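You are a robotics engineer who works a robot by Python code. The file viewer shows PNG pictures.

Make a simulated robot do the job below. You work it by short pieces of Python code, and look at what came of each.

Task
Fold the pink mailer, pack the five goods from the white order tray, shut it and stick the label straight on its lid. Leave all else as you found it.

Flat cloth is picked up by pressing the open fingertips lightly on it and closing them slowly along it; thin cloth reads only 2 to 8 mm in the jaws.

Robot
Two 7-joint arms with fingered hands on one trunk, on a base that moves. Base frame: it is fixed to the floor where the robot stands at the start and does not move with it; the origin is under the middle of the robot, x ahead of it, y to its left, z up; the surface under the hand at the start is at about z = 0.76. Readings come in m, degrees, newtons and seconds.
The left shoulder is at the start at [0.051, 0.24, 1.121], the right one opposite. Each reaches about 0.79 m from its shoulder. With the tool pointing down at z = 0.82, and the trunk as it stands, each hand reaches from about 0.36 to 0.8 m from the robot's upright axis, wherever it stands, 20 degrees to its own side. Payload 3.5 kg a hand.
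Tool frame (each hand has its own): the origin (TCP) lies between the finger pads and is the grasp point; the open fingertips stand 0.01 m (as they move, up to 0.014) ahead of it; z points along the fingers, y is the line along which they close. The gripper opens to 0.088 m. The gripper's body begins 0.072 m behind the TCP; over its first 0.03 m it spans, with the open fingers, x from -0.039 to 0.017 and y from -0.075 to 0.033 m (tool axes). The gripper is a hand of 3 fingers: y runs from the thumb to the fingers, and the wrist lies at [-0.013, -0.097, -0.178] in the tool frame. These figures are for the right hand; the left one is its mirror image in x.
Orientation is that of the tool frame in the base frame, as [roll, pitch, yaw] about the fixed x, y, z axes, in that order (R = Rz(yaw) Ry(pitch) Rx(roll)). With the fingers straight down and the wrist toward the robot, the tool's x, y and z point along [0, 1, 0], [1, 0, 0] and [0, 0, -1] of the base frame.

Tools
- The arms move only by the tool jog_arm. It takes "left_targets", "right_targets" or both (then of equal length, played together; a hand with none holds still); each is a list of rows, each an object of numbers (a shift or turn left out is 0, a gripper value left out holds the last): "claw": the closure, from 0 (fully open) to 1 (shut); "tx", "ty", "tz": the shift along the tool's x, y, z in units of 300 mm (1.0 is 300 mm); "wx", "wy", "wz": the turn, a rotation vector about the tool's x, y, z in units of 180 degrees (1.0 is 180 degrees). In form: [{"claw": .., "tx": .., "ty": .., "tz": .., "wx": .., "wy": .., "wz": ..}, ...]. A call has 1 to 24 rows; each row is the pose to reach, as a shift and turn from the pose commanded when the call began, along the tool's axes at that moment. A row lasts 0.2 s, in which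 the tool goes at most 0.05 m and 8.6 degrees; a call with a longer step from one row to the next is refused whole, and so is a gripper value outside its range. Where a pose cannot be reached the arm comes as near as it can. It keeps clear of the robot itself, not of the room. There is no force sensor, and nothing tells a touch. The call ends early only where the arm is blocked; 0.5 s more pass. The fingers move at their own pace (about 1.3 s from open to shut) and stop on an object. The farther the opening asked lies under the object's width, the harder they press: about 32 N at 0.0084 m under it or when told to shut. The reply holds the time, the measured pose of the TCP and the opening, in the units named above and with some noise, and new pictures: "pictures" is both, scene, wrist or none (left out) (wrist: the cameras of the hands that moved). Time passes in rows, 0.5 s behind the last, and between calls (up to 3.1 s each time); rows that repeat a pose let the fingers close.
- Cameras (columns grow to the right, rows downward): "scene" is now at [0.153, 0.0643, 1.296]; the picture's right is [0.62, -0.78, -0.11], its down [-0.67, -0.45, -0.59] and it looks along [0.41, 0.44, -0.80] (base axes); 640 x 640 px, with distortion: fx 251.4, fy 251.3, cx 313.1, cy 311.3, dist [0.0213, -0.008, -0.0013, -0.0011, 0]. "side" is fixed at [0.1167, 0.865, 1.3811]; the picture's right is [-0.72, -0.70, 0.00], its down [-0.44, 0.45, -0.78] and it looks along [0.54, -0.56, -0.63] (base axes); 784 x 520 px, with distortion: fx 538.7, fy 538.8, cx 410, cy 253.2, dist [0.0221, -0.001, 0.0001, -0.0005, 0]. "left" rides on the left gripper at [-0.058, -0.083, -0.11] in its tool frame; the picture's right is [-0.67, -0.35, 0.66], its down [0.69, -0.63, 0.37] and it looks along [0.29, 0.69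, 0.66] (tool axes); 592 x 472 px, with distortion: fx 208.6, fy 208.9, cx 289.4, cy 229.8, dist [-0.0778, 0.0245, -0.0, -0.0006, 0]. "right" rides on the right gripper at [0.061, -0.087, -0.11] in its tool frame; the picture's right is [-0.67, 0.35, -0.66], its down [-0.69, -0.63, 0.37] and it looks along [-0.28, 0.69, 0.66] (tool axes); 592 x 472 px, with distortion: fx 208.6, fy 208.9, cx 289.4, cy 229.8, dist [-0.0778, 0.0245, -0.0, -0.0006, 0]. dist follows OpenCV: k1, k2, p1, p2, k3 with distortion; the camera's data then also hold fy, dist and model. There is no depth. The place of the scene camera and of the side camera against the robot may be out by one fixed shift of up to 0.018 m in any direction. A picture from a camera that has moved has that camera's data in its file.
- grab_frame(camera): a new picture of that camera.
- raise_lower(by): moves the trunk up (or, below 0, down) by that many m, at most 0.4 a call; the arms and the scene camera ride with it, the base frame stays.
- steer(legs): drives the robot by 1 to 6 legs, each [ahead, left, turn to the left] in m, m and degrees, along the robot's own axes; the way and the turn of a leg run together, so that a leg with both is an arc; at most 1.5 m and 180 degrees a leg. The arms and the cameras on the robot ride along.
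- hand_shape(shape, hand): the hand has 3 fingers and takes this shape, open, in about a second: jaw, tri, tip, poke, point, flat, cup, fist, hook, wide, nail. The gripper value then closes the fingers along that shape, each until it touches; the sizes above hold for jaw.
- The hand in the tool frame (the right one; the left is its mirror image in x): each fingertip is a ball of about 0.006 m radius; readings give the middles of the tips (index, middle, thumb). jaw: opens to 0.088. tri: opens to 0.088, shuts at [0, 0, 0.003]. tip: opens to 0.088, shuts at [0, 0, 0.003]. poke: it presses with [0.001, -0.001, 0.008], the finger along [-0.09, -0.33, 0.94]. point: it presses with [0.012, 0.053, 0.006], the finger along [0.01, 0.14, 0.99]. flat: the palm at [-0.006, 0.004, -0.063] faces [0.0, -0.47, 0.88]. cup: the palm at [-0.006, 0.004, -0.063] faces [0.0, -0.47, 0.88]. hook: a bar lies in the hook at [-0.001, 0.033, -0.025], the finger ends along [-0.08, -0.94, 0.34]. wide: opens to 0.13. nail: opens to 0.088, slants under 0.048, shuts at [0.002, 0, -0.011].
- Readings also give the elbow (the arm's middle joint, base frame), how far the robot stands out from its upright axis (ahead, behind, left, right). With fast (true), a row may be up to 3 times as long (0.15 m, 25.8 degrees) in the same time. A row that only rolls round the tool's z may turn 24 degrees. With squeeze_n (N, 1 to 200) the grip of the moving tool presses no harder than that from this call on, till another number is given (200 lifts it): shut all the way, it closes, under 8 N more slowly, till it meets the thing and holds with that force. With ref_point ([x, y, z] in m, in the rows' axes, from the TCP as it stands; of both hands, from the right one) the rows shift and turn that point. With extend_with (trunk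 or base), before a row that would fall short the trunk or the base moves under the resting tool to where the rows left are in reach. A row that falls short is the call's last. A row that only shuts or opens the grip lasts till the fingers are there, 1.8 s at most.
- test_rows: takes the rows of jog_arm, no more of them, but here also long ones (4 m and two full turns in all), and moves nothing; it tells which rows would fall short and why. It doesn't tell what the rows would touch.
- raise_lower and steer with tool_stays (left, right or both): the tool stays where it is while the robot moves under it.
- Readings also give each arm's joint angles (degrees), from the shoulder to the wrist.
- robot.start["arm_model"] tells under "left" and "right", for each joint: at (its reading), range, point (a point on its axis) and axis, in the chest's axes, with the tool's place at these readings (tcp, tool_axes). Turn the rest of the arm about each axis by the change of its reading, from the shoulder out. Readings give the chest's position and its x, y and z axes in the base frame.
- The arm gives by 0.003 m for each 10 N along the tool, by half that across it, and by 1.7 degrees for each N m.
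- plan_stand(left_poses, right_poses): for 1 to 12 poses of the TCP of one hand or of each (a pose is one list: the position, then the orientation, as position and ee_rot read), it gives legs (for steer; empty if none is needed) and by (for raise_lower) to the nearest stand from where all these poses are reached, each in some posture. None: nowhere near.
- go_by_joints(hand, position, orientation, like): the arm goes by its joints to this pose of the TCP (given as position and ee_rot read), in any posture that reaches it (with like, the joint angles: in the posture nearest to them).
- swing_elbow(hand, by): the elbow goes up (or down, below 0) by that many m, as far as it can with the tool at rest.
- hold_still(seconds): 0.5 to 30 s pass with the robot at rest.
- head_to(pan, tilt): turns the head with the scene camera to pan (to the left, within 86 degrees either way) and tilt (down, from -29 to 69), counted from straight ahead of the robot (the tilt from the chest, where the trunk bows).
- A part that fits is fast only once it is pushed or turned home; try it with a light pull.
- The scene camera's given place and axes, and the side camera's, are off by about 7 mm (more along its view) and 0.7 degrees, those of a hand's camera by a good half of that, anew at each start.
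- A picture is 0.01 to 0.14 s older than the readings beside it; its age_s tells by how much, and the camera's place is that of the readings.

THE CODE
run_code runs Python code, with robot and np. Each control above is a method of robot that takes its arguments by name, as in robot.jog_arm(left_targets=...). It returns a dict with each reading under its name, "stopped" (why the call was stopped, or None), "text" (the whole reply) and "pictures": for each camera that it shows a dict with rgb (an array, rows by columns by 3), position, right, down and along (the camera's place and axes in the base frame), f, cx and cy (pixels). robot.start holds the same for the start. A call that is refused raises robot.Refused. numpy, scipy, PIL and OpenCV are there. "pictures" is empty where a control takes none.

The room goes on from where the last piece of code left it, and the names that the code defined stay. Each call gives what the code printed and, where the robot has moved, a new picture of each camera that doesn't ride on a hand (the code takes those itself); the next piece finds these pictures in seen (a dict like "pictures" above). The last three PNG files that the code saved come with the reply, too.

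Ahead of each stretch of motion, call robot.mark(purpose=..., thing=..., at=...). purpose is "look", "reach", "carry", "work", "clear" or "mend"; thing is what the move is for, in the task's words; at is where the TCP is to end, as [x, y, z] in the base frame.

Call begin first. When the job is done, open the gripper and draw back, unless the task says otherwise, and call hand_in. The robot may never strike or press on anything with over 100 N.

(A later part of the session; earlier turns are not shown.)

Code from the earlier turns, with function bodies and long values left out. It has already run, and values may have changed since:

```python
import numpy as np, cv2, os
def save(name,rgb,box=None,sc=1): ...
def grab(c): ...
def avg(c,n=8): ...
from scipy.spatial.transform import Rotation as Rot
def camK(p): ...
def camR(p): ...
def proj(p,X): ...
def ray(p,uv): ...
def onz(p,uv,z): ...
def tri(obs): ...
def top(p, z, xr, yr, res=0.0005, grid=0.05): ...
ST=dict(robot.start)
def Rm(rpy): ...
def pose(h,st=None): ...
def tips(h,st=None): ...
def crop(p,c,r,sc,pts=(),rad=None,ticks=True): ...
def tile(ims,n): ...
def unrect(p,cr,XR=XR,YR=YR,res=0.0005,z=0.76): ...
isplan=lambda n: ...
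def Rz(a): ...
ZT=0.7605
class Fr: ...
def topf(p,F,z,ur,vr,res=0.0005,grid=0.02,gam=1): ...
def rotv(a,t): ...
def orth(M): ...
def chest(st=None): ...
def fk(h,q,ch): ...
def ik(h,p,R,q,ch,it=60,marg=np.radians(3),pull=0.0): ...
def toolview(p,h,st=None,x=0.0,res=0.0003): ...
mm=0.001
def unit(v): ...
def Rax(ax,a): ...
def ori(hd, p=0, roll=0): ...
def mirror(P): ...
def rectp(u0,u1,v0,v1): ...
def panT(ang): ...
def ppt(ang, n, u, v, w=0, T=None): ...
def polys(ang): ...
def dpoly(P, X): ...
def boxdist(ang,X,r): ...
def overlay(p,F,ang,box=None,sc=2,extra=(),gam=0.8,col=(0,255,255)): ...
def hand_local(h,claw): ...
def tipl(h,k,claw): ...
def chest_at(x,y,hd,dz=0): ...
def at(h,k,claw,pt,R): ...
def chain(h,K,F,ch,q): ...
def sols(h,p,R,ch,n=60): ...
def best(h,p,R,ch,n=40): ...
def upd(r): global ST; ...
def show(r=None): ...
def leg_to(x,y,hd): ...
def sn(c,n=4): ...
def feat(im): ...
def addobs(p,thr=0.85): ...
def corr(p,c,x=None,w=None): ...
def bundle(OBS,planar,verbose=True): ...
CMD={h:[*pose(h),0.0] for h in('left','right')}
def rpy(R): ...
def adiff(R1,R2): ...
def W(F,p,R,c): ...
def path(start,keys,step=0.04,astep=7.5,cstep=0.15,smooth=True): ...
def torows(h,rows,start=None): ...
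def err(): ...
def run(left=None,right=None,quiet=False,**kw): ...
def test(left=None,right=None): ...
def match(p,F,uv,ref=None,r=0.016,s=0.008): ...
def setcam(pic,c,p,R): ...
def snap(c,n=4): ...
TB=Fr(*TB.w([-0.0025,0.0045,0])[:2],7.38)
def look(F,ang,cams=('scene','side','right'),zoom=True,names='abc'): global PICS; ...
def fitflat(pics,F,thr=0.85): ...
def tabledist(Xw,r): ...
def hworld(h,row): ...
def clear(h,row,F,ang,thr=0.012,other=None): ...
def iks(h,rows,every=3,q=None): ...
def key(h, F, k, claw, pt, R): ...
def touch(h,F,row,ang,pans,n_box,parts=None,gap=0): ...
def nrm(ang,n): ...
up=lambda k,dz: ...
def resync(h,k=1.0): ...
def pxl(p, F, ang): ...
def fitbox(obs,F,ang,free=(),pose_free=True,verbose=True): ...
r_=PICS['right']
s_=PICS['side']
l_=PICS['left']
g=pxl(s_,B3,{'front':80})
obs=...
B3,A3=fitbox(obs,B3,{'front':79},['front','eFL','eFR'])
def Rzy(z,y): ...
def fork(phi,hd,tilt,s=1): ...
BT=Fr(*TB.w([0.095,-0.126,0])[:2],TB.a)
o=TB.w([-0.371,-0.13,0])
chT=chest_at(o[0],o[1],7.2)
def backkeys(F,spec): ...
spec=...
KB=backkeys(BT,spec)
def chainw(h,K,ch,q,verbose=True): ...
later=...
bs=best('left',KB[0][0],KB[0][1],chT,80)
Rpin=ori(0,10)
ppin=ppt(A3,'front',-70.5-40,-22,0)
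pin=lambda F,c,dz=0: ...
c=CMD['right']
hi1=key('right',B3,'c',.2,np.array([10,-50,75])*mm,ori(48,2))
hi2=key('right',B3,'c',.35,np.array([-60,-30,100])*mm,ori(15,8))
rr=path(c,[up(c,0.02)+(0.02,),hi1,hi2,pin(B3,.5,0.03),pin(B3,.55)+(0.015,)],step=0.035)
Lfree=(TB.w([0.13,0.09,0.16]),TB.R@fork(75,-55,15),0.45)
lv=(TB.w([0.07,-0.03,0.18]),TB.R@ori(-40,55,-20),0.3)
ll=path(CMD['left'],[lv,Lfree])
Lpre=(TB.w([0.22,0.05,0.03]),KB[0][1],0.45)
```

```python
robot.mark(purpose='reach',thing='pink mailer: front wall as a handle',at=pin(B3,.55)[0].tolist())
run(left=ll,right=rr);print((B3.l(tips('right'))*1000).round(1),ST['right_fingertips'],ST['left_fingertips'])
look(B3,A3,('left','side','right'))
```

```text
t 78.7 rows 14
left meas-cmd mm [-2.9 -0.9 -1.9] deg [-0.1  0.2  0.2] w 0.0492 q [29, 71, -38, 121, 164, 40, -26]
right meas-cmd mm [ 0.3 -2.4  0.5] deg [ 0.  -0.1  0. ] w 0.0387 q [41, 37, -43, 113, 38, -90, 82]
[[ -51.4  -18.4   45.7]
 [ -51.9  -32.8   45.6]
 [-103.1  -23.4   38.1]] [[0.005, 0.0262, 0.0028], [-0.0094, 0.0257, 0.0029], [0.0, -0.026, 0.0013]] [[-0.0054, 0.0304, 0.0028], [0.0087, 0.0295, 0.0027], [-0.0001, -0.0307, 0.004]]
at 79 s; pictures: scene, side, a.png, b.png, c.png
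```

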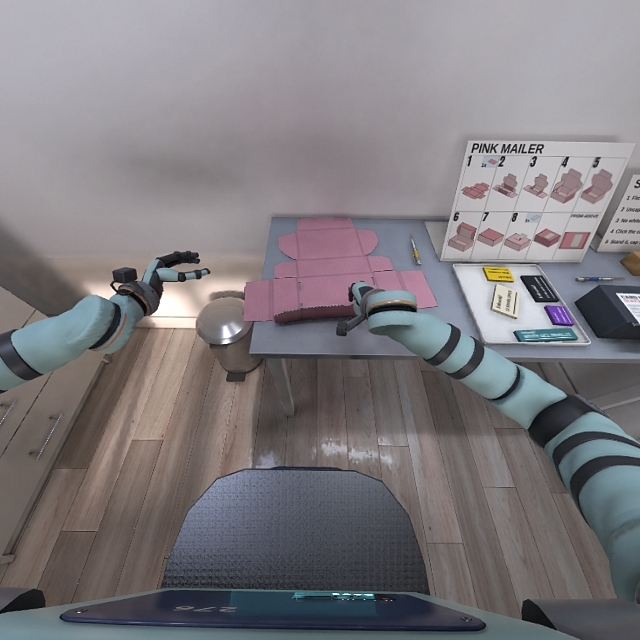

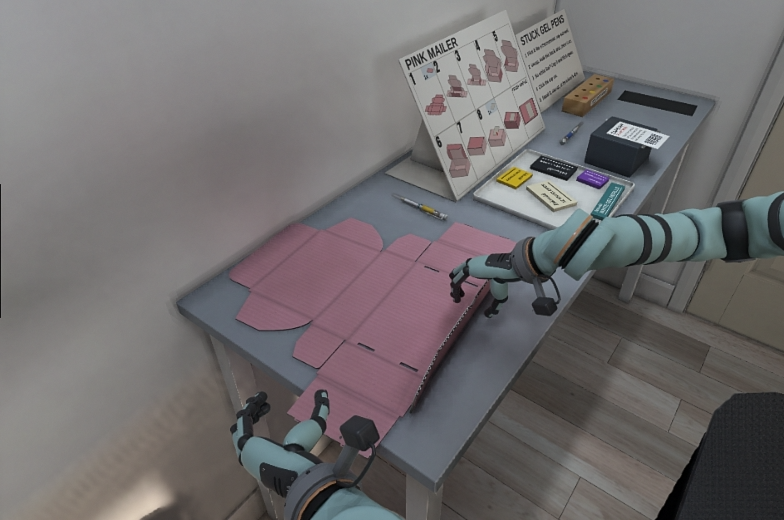

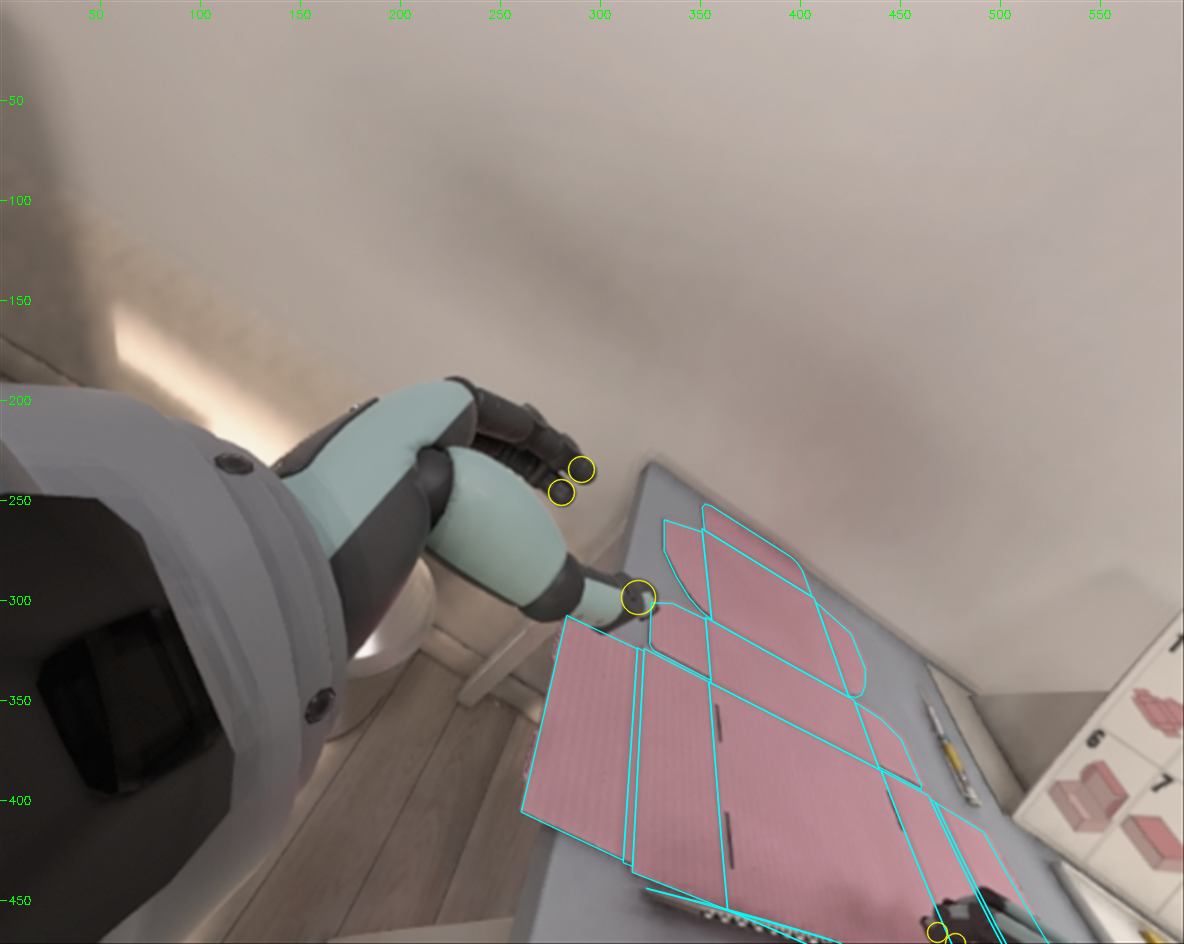

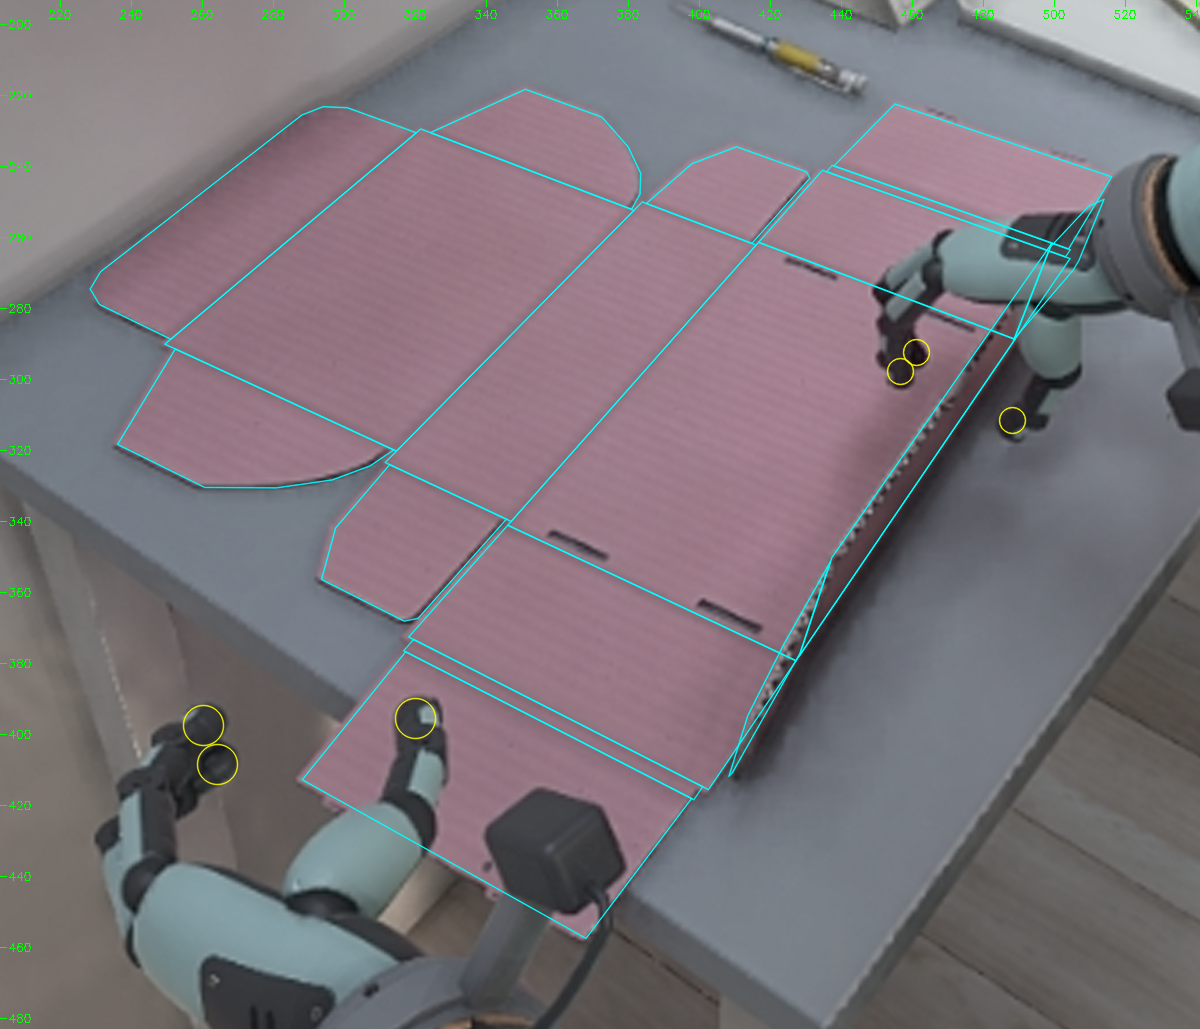

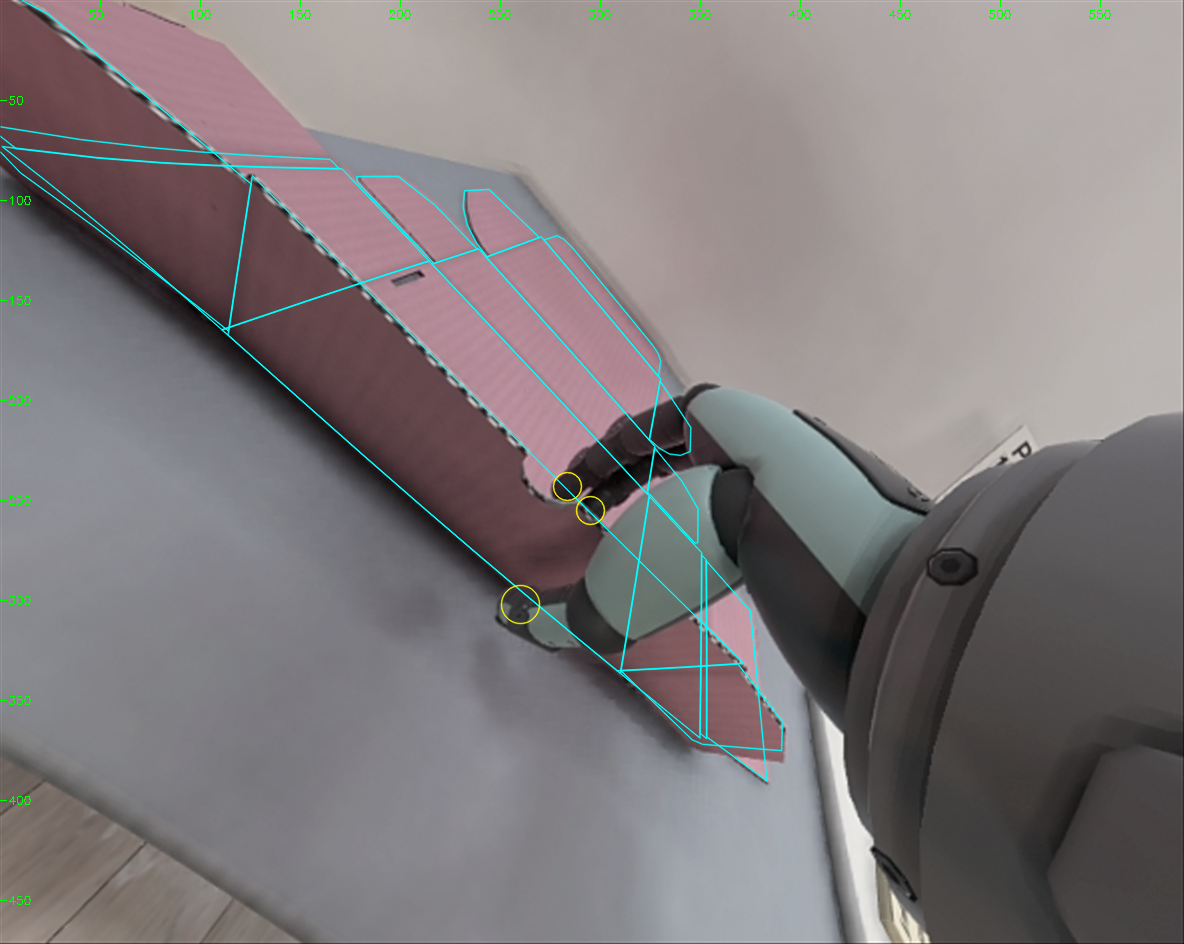

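```python
resync('left');resync('right')
B3=Fr(*TB.w([0.178,-0.2195,0])[:2],TB.a+6.6)
k=pin(B3,1.0);mid=Fr(*((B3.o+BT.o)/2)[:2],(B3.a+BT.a)/2)
rows=[(k[0],k[1],0.8),k,k]+path(k,[pin(mid,1,0.001),pin(BT,1,0.001)],step=0.018)
robot.mark(purpose='carry',thing='pink mailer',at=pin(BT,1)[0].tolist())
t_=test(right=rows)
if 'every row' in t_['text']:
    run(right=rows,squeeze_n=22);print(ST['right_fingertips'])
    look(BT,A3,('left','side','right'))
```

```text
every row is in reach
right fingertips at the last pose, as now bent (base frame): [[0.381, 0.463, 0.806], [0.383, 0.449, 0.806], [0.331, 0.452, 0.798]]
t 82.7 rows 11
left meas-cmd mm [-0.2  0.5 -0.1] deg [ 0.2  0.2 -0.1] w 0.0492 q [29, 71, -39, 121, 164, 40, -26]
right meas-cmd mm [-0.1  2.3 -0.5] deg [-0.2 -0.2 -0.3] w 0.0 q [35, 14, -50, 117, 27, -119, 99]
[[0.0049, 0.0028, 0.0041], [-0.0073, 0.0023, 0.0033], [0.0003, -0.0074, 0.0015]]
at 83 s; pictures: scene, side, a.png, b.png, c.png
```

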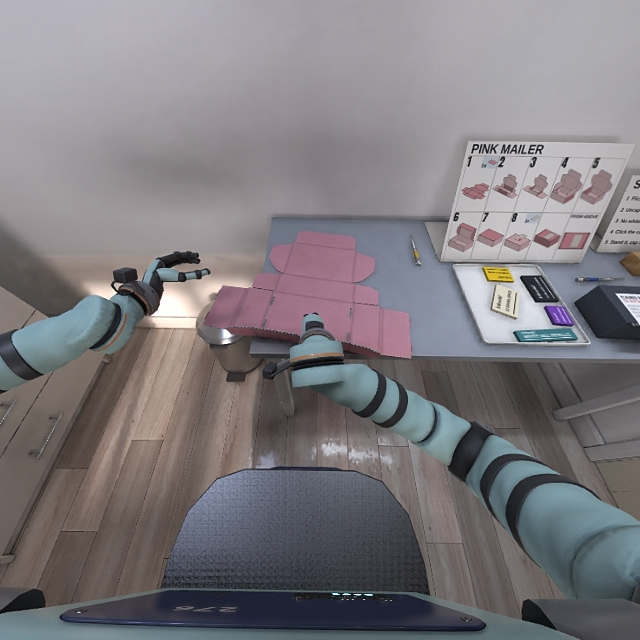

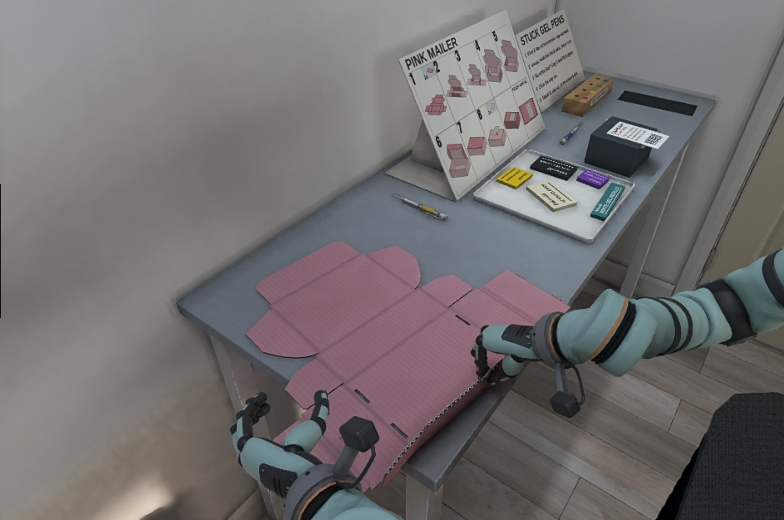

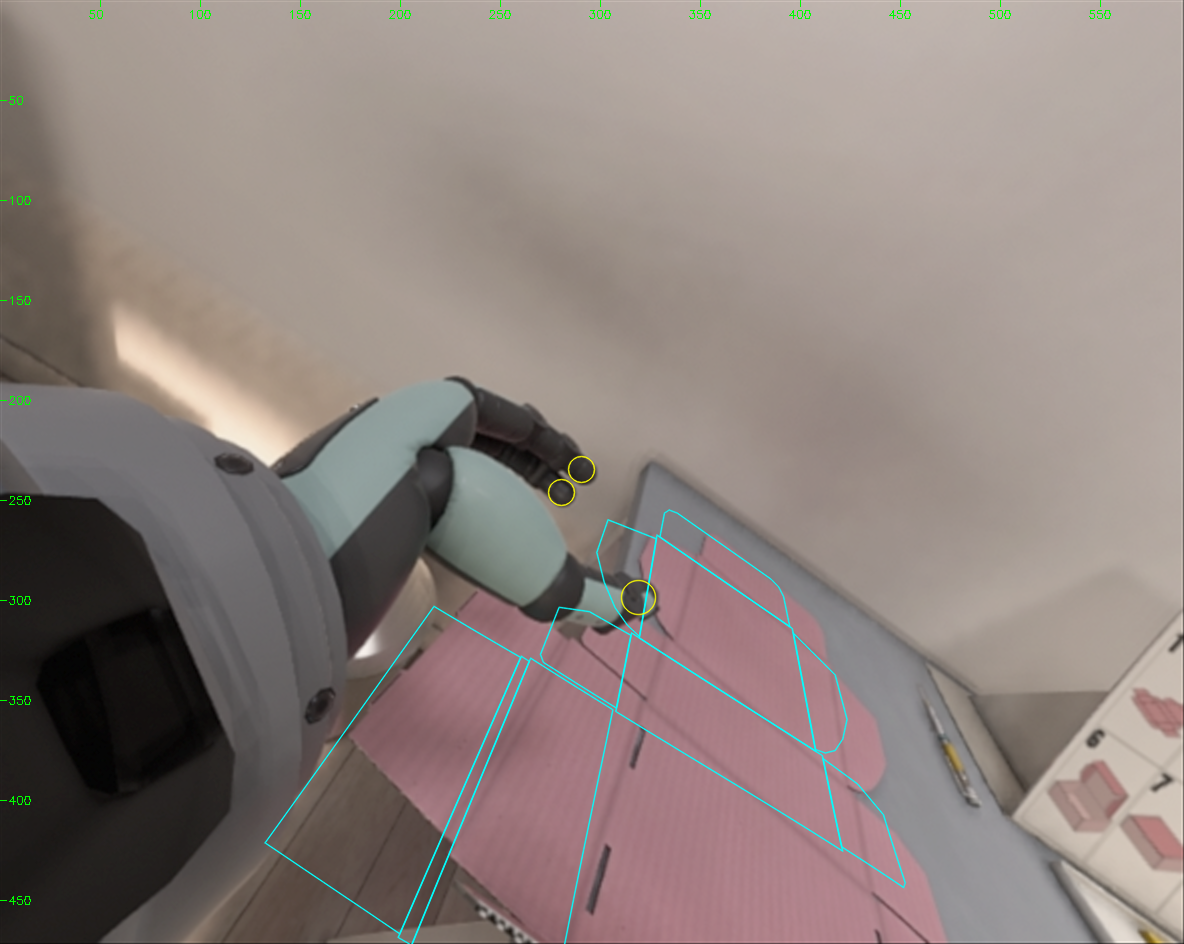

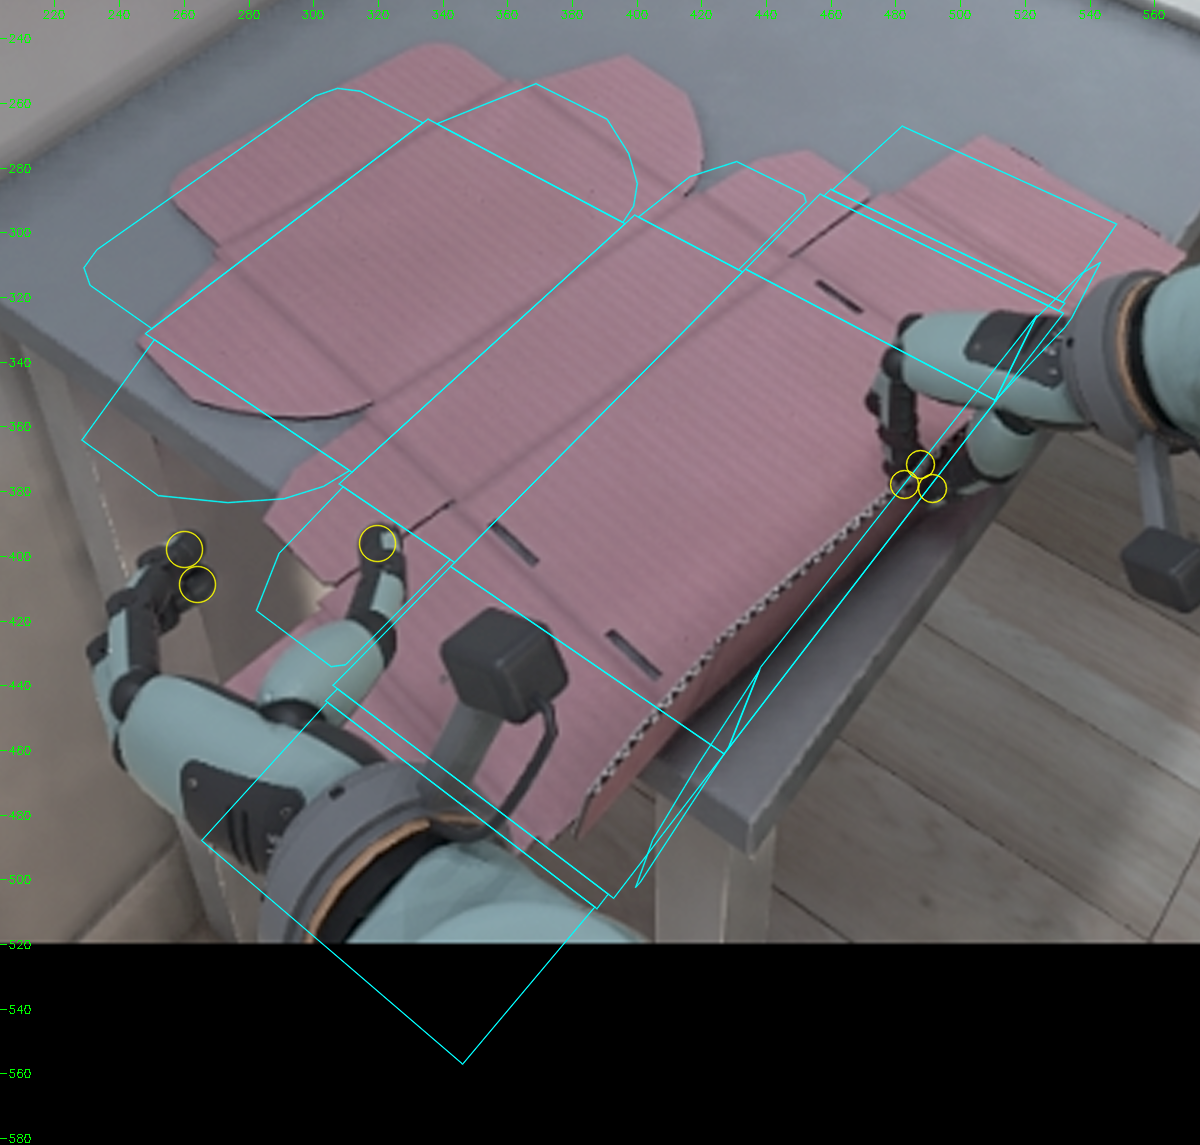

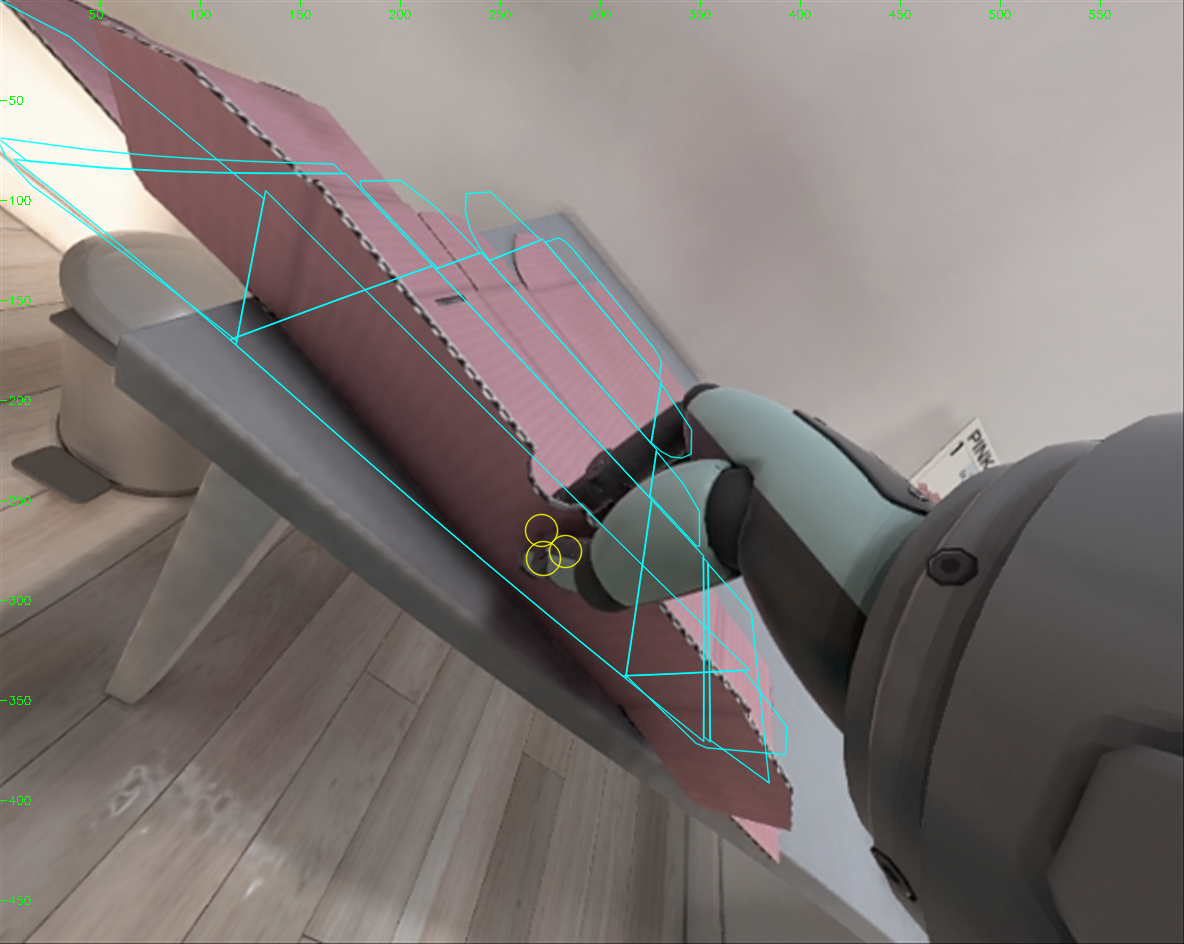

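```python
def addpk(p,g,L): return [(p,g(*uv),n,q) for uv,n,q in L]
half=lambda x,y:np.array([x,y])/2
s_=PICS['side'];g=pxl(s_,BT,A3)
obs=addpk(s_,g,[((514,542),'floor',(37.5,104,1)),((634,654),'floor',(-37.5,104,1)),((839,296),'floor',(37.5,-104,1)),((627,54),'wR',(248,-158.5,1)),((137,342),'wL',(248,158.5,1)),((982,135),'iR',(64,-252,1)),((1187,257),'iR',(-64,-252,1)),((719,640),'front',(-138.5,107))])
B4,A4=fitbox(obs,BT,A3,['front'])
print(B4.l(tips('right'))*1000)
c=CMD['right'];pv=c[0]+c[1]@np.array([0,-0.002,0.003])
def yawed(c,a,d=(0,0,0)):
    R=Rz(a);return (pv+R@(c[0]-pv)+TB.R@np.array(d,float),R@c[1],c[2])
rows=path(c,[yawed(c,25,(0,0.004,0.0005))],astep=3)
t_=test(right=rows)
if 'every row' in t_['text']:
    run(right=rows,squeeze_n=200);print(ST['right_fingertips'])
    look(BT,A3,('left','side','right'))
```

```text
pose [  97.3 -138. ] -9.35 {'front': 77.9} res [0.1, 0.3, 0.2, 0.5, 0.9, 0.1, 0.9, 0.4]
[[-74.70041973 -14.20343254  40.34355265]
 [-73.4029336  -26.34826115  41.08494846]
 [-84.34337134 -20.39880094  41.11224929]]
every row is in reach
right fingertips at the last pose, as now bent (base frame): [[0.356, 0.466, 0.802], [0.361, 0.455, 0.803], [0.349, 0.457, 0.802]]
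t 85.0 rows 9
left meas-cmd mm [ 0.   0.1 -0.1] deg [ 0.2  0.2 -0.1] w 0.0492 q [29, 71, -38, 121, 163, 40, -26]
right meas-cmd mm [-0.   2.1 -0.8] deg [-0.3  0.1 -0.2] w 0.0 q [42, 29, -54, 120, 36, -94, 79]
[[0.0048, 0.0041, 0.0042], [-0.0057, 0.0024, 0.0034], [0.0016, -0.0063, 0.0018]]
at 85 s; pictures: scene, side, a.png, b.png, c.png
```

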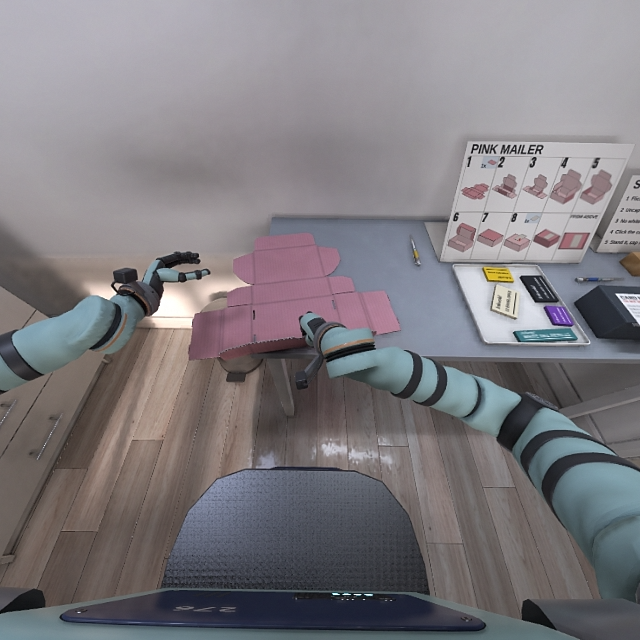

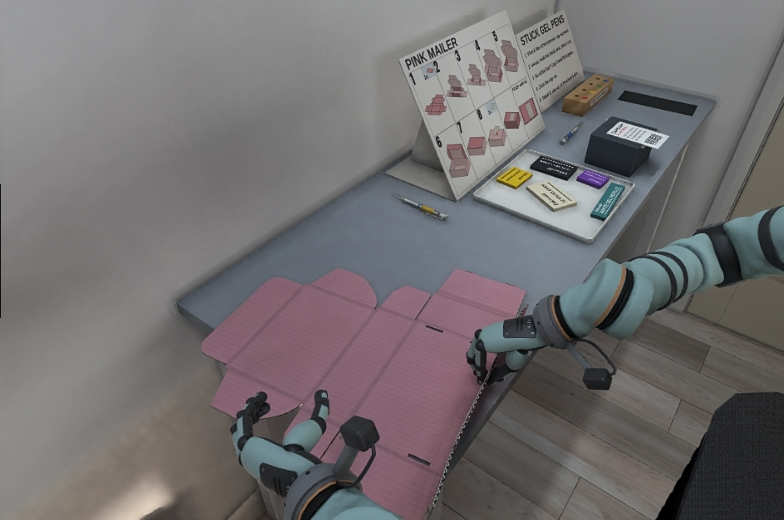

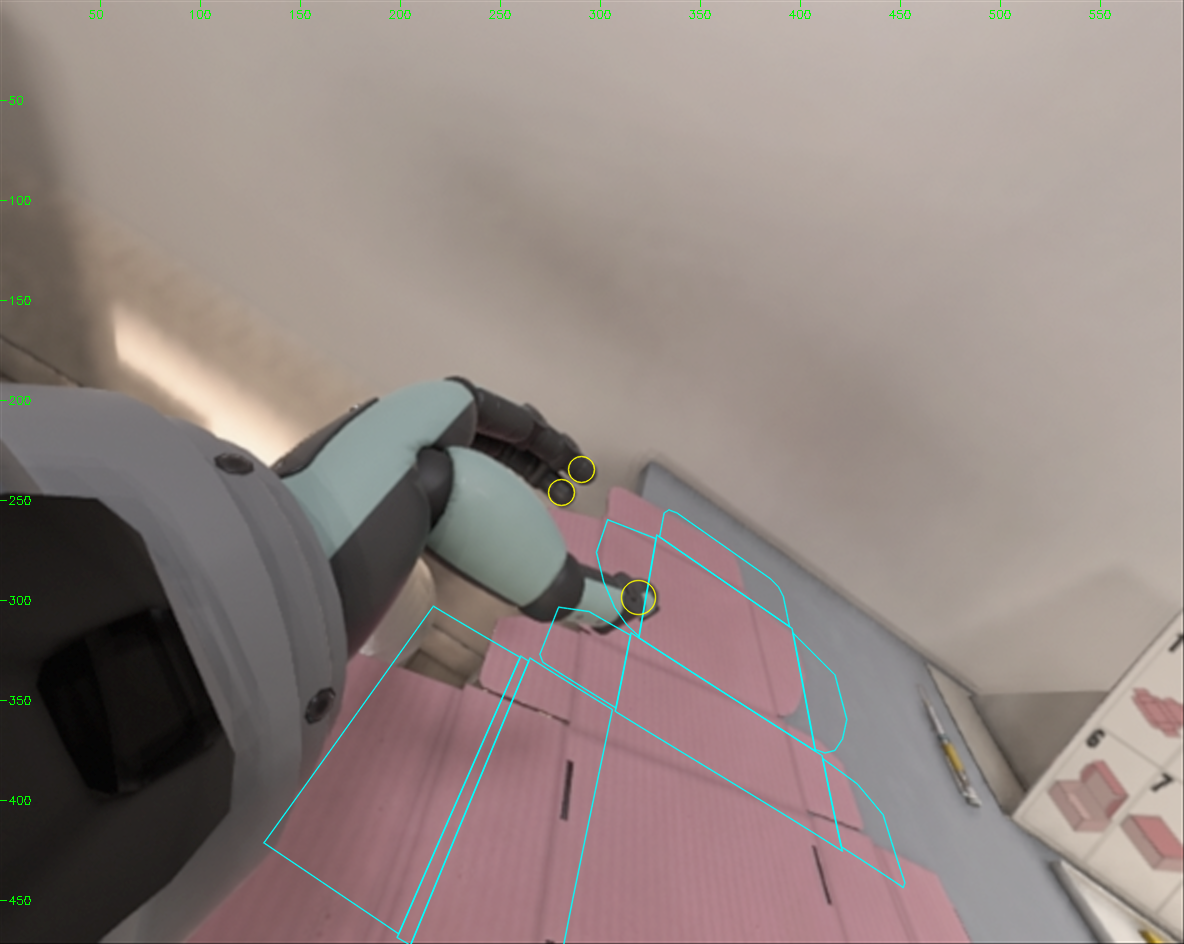

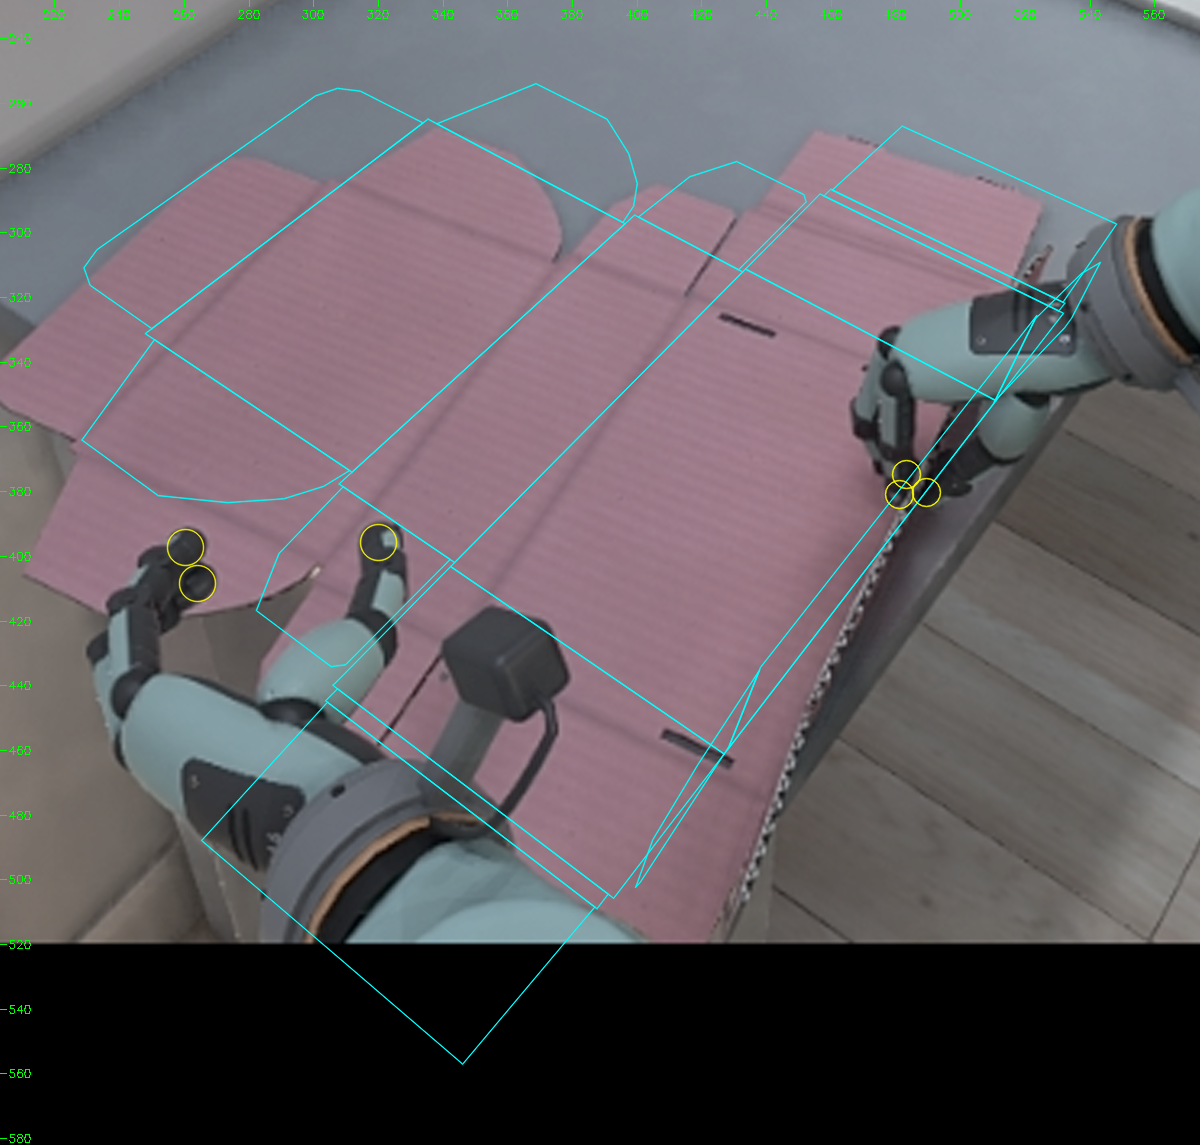

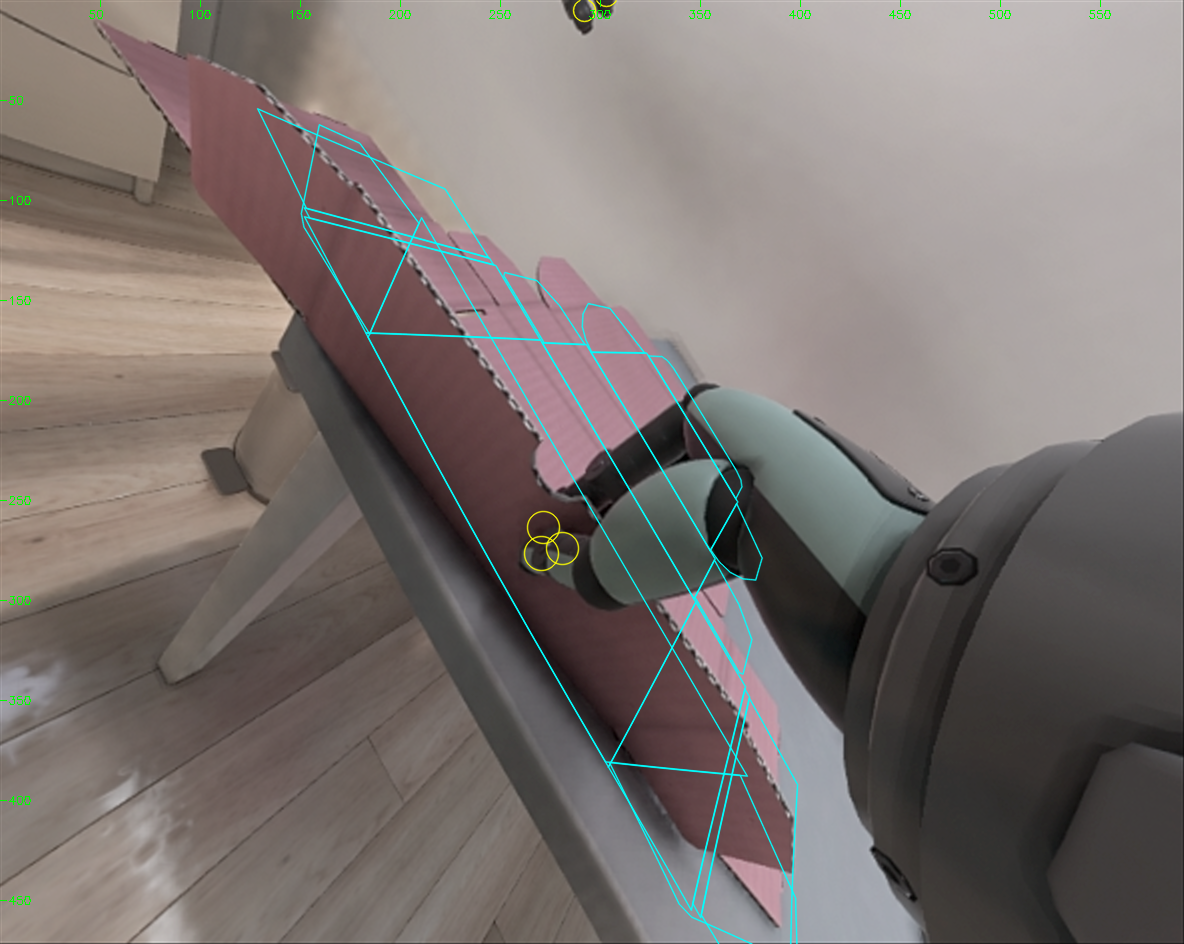

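```python
s_=PICS['side'];g=pxl(s_,BT,A3);l_=PICS['left']
obs=addpk(s_,g,[((697,748),'floor',(-37.5,104,1)),((747,325),'floor',(37.5,-104,1)),((437,127),'wR',(248,-158.5,1)),((22,574),'wL',(248,158.5,1)),((815,130),'iR',(64,-252,1)),((1043,206),'iR',(-64,-252,1))])
obs+=addpk(l_,half,[((567,790),'floor',(37.5,104,1)),((822,874),'floor',(37.5,-104,1))])
obs+=addpk(PICS['right'],half,[((190,57),'eFL',(-120,173,-1)),((793,872),'eFR',(-120,-173,-1))])
B5,A5=fitbox(obs,Fr(*TB.w([0.092,-0.105,0])[:2],TB.a+12),A3,['front'])
for u in(70,138,160,200,250): print(u,'table edge at v=',round(1000*B5.l(TB.w([0,0,0]))[1]+(u-1000*B5.l(TB.w([0,0,0]))[0])*np.tan(np.radians(TB.a-B5.a)),1))
look(B5,A5,('left','side','scene'))
```

```text
pose [  87.1 -107.2] 9.92 {'front': 79.5} res [1.0, 0.5, 0.9, 1.4, 0.4, 0.3, 0.1, 0.8, 1.8, 2.7]
70 table edge at v= 96.5
138 table edge at v= 84.7
160 table edge at v= 80.8
200 table edge at v= 73.8
250 table edge at v= 65.1
at 85 s; pictures: a.png, b.png, c.png
```

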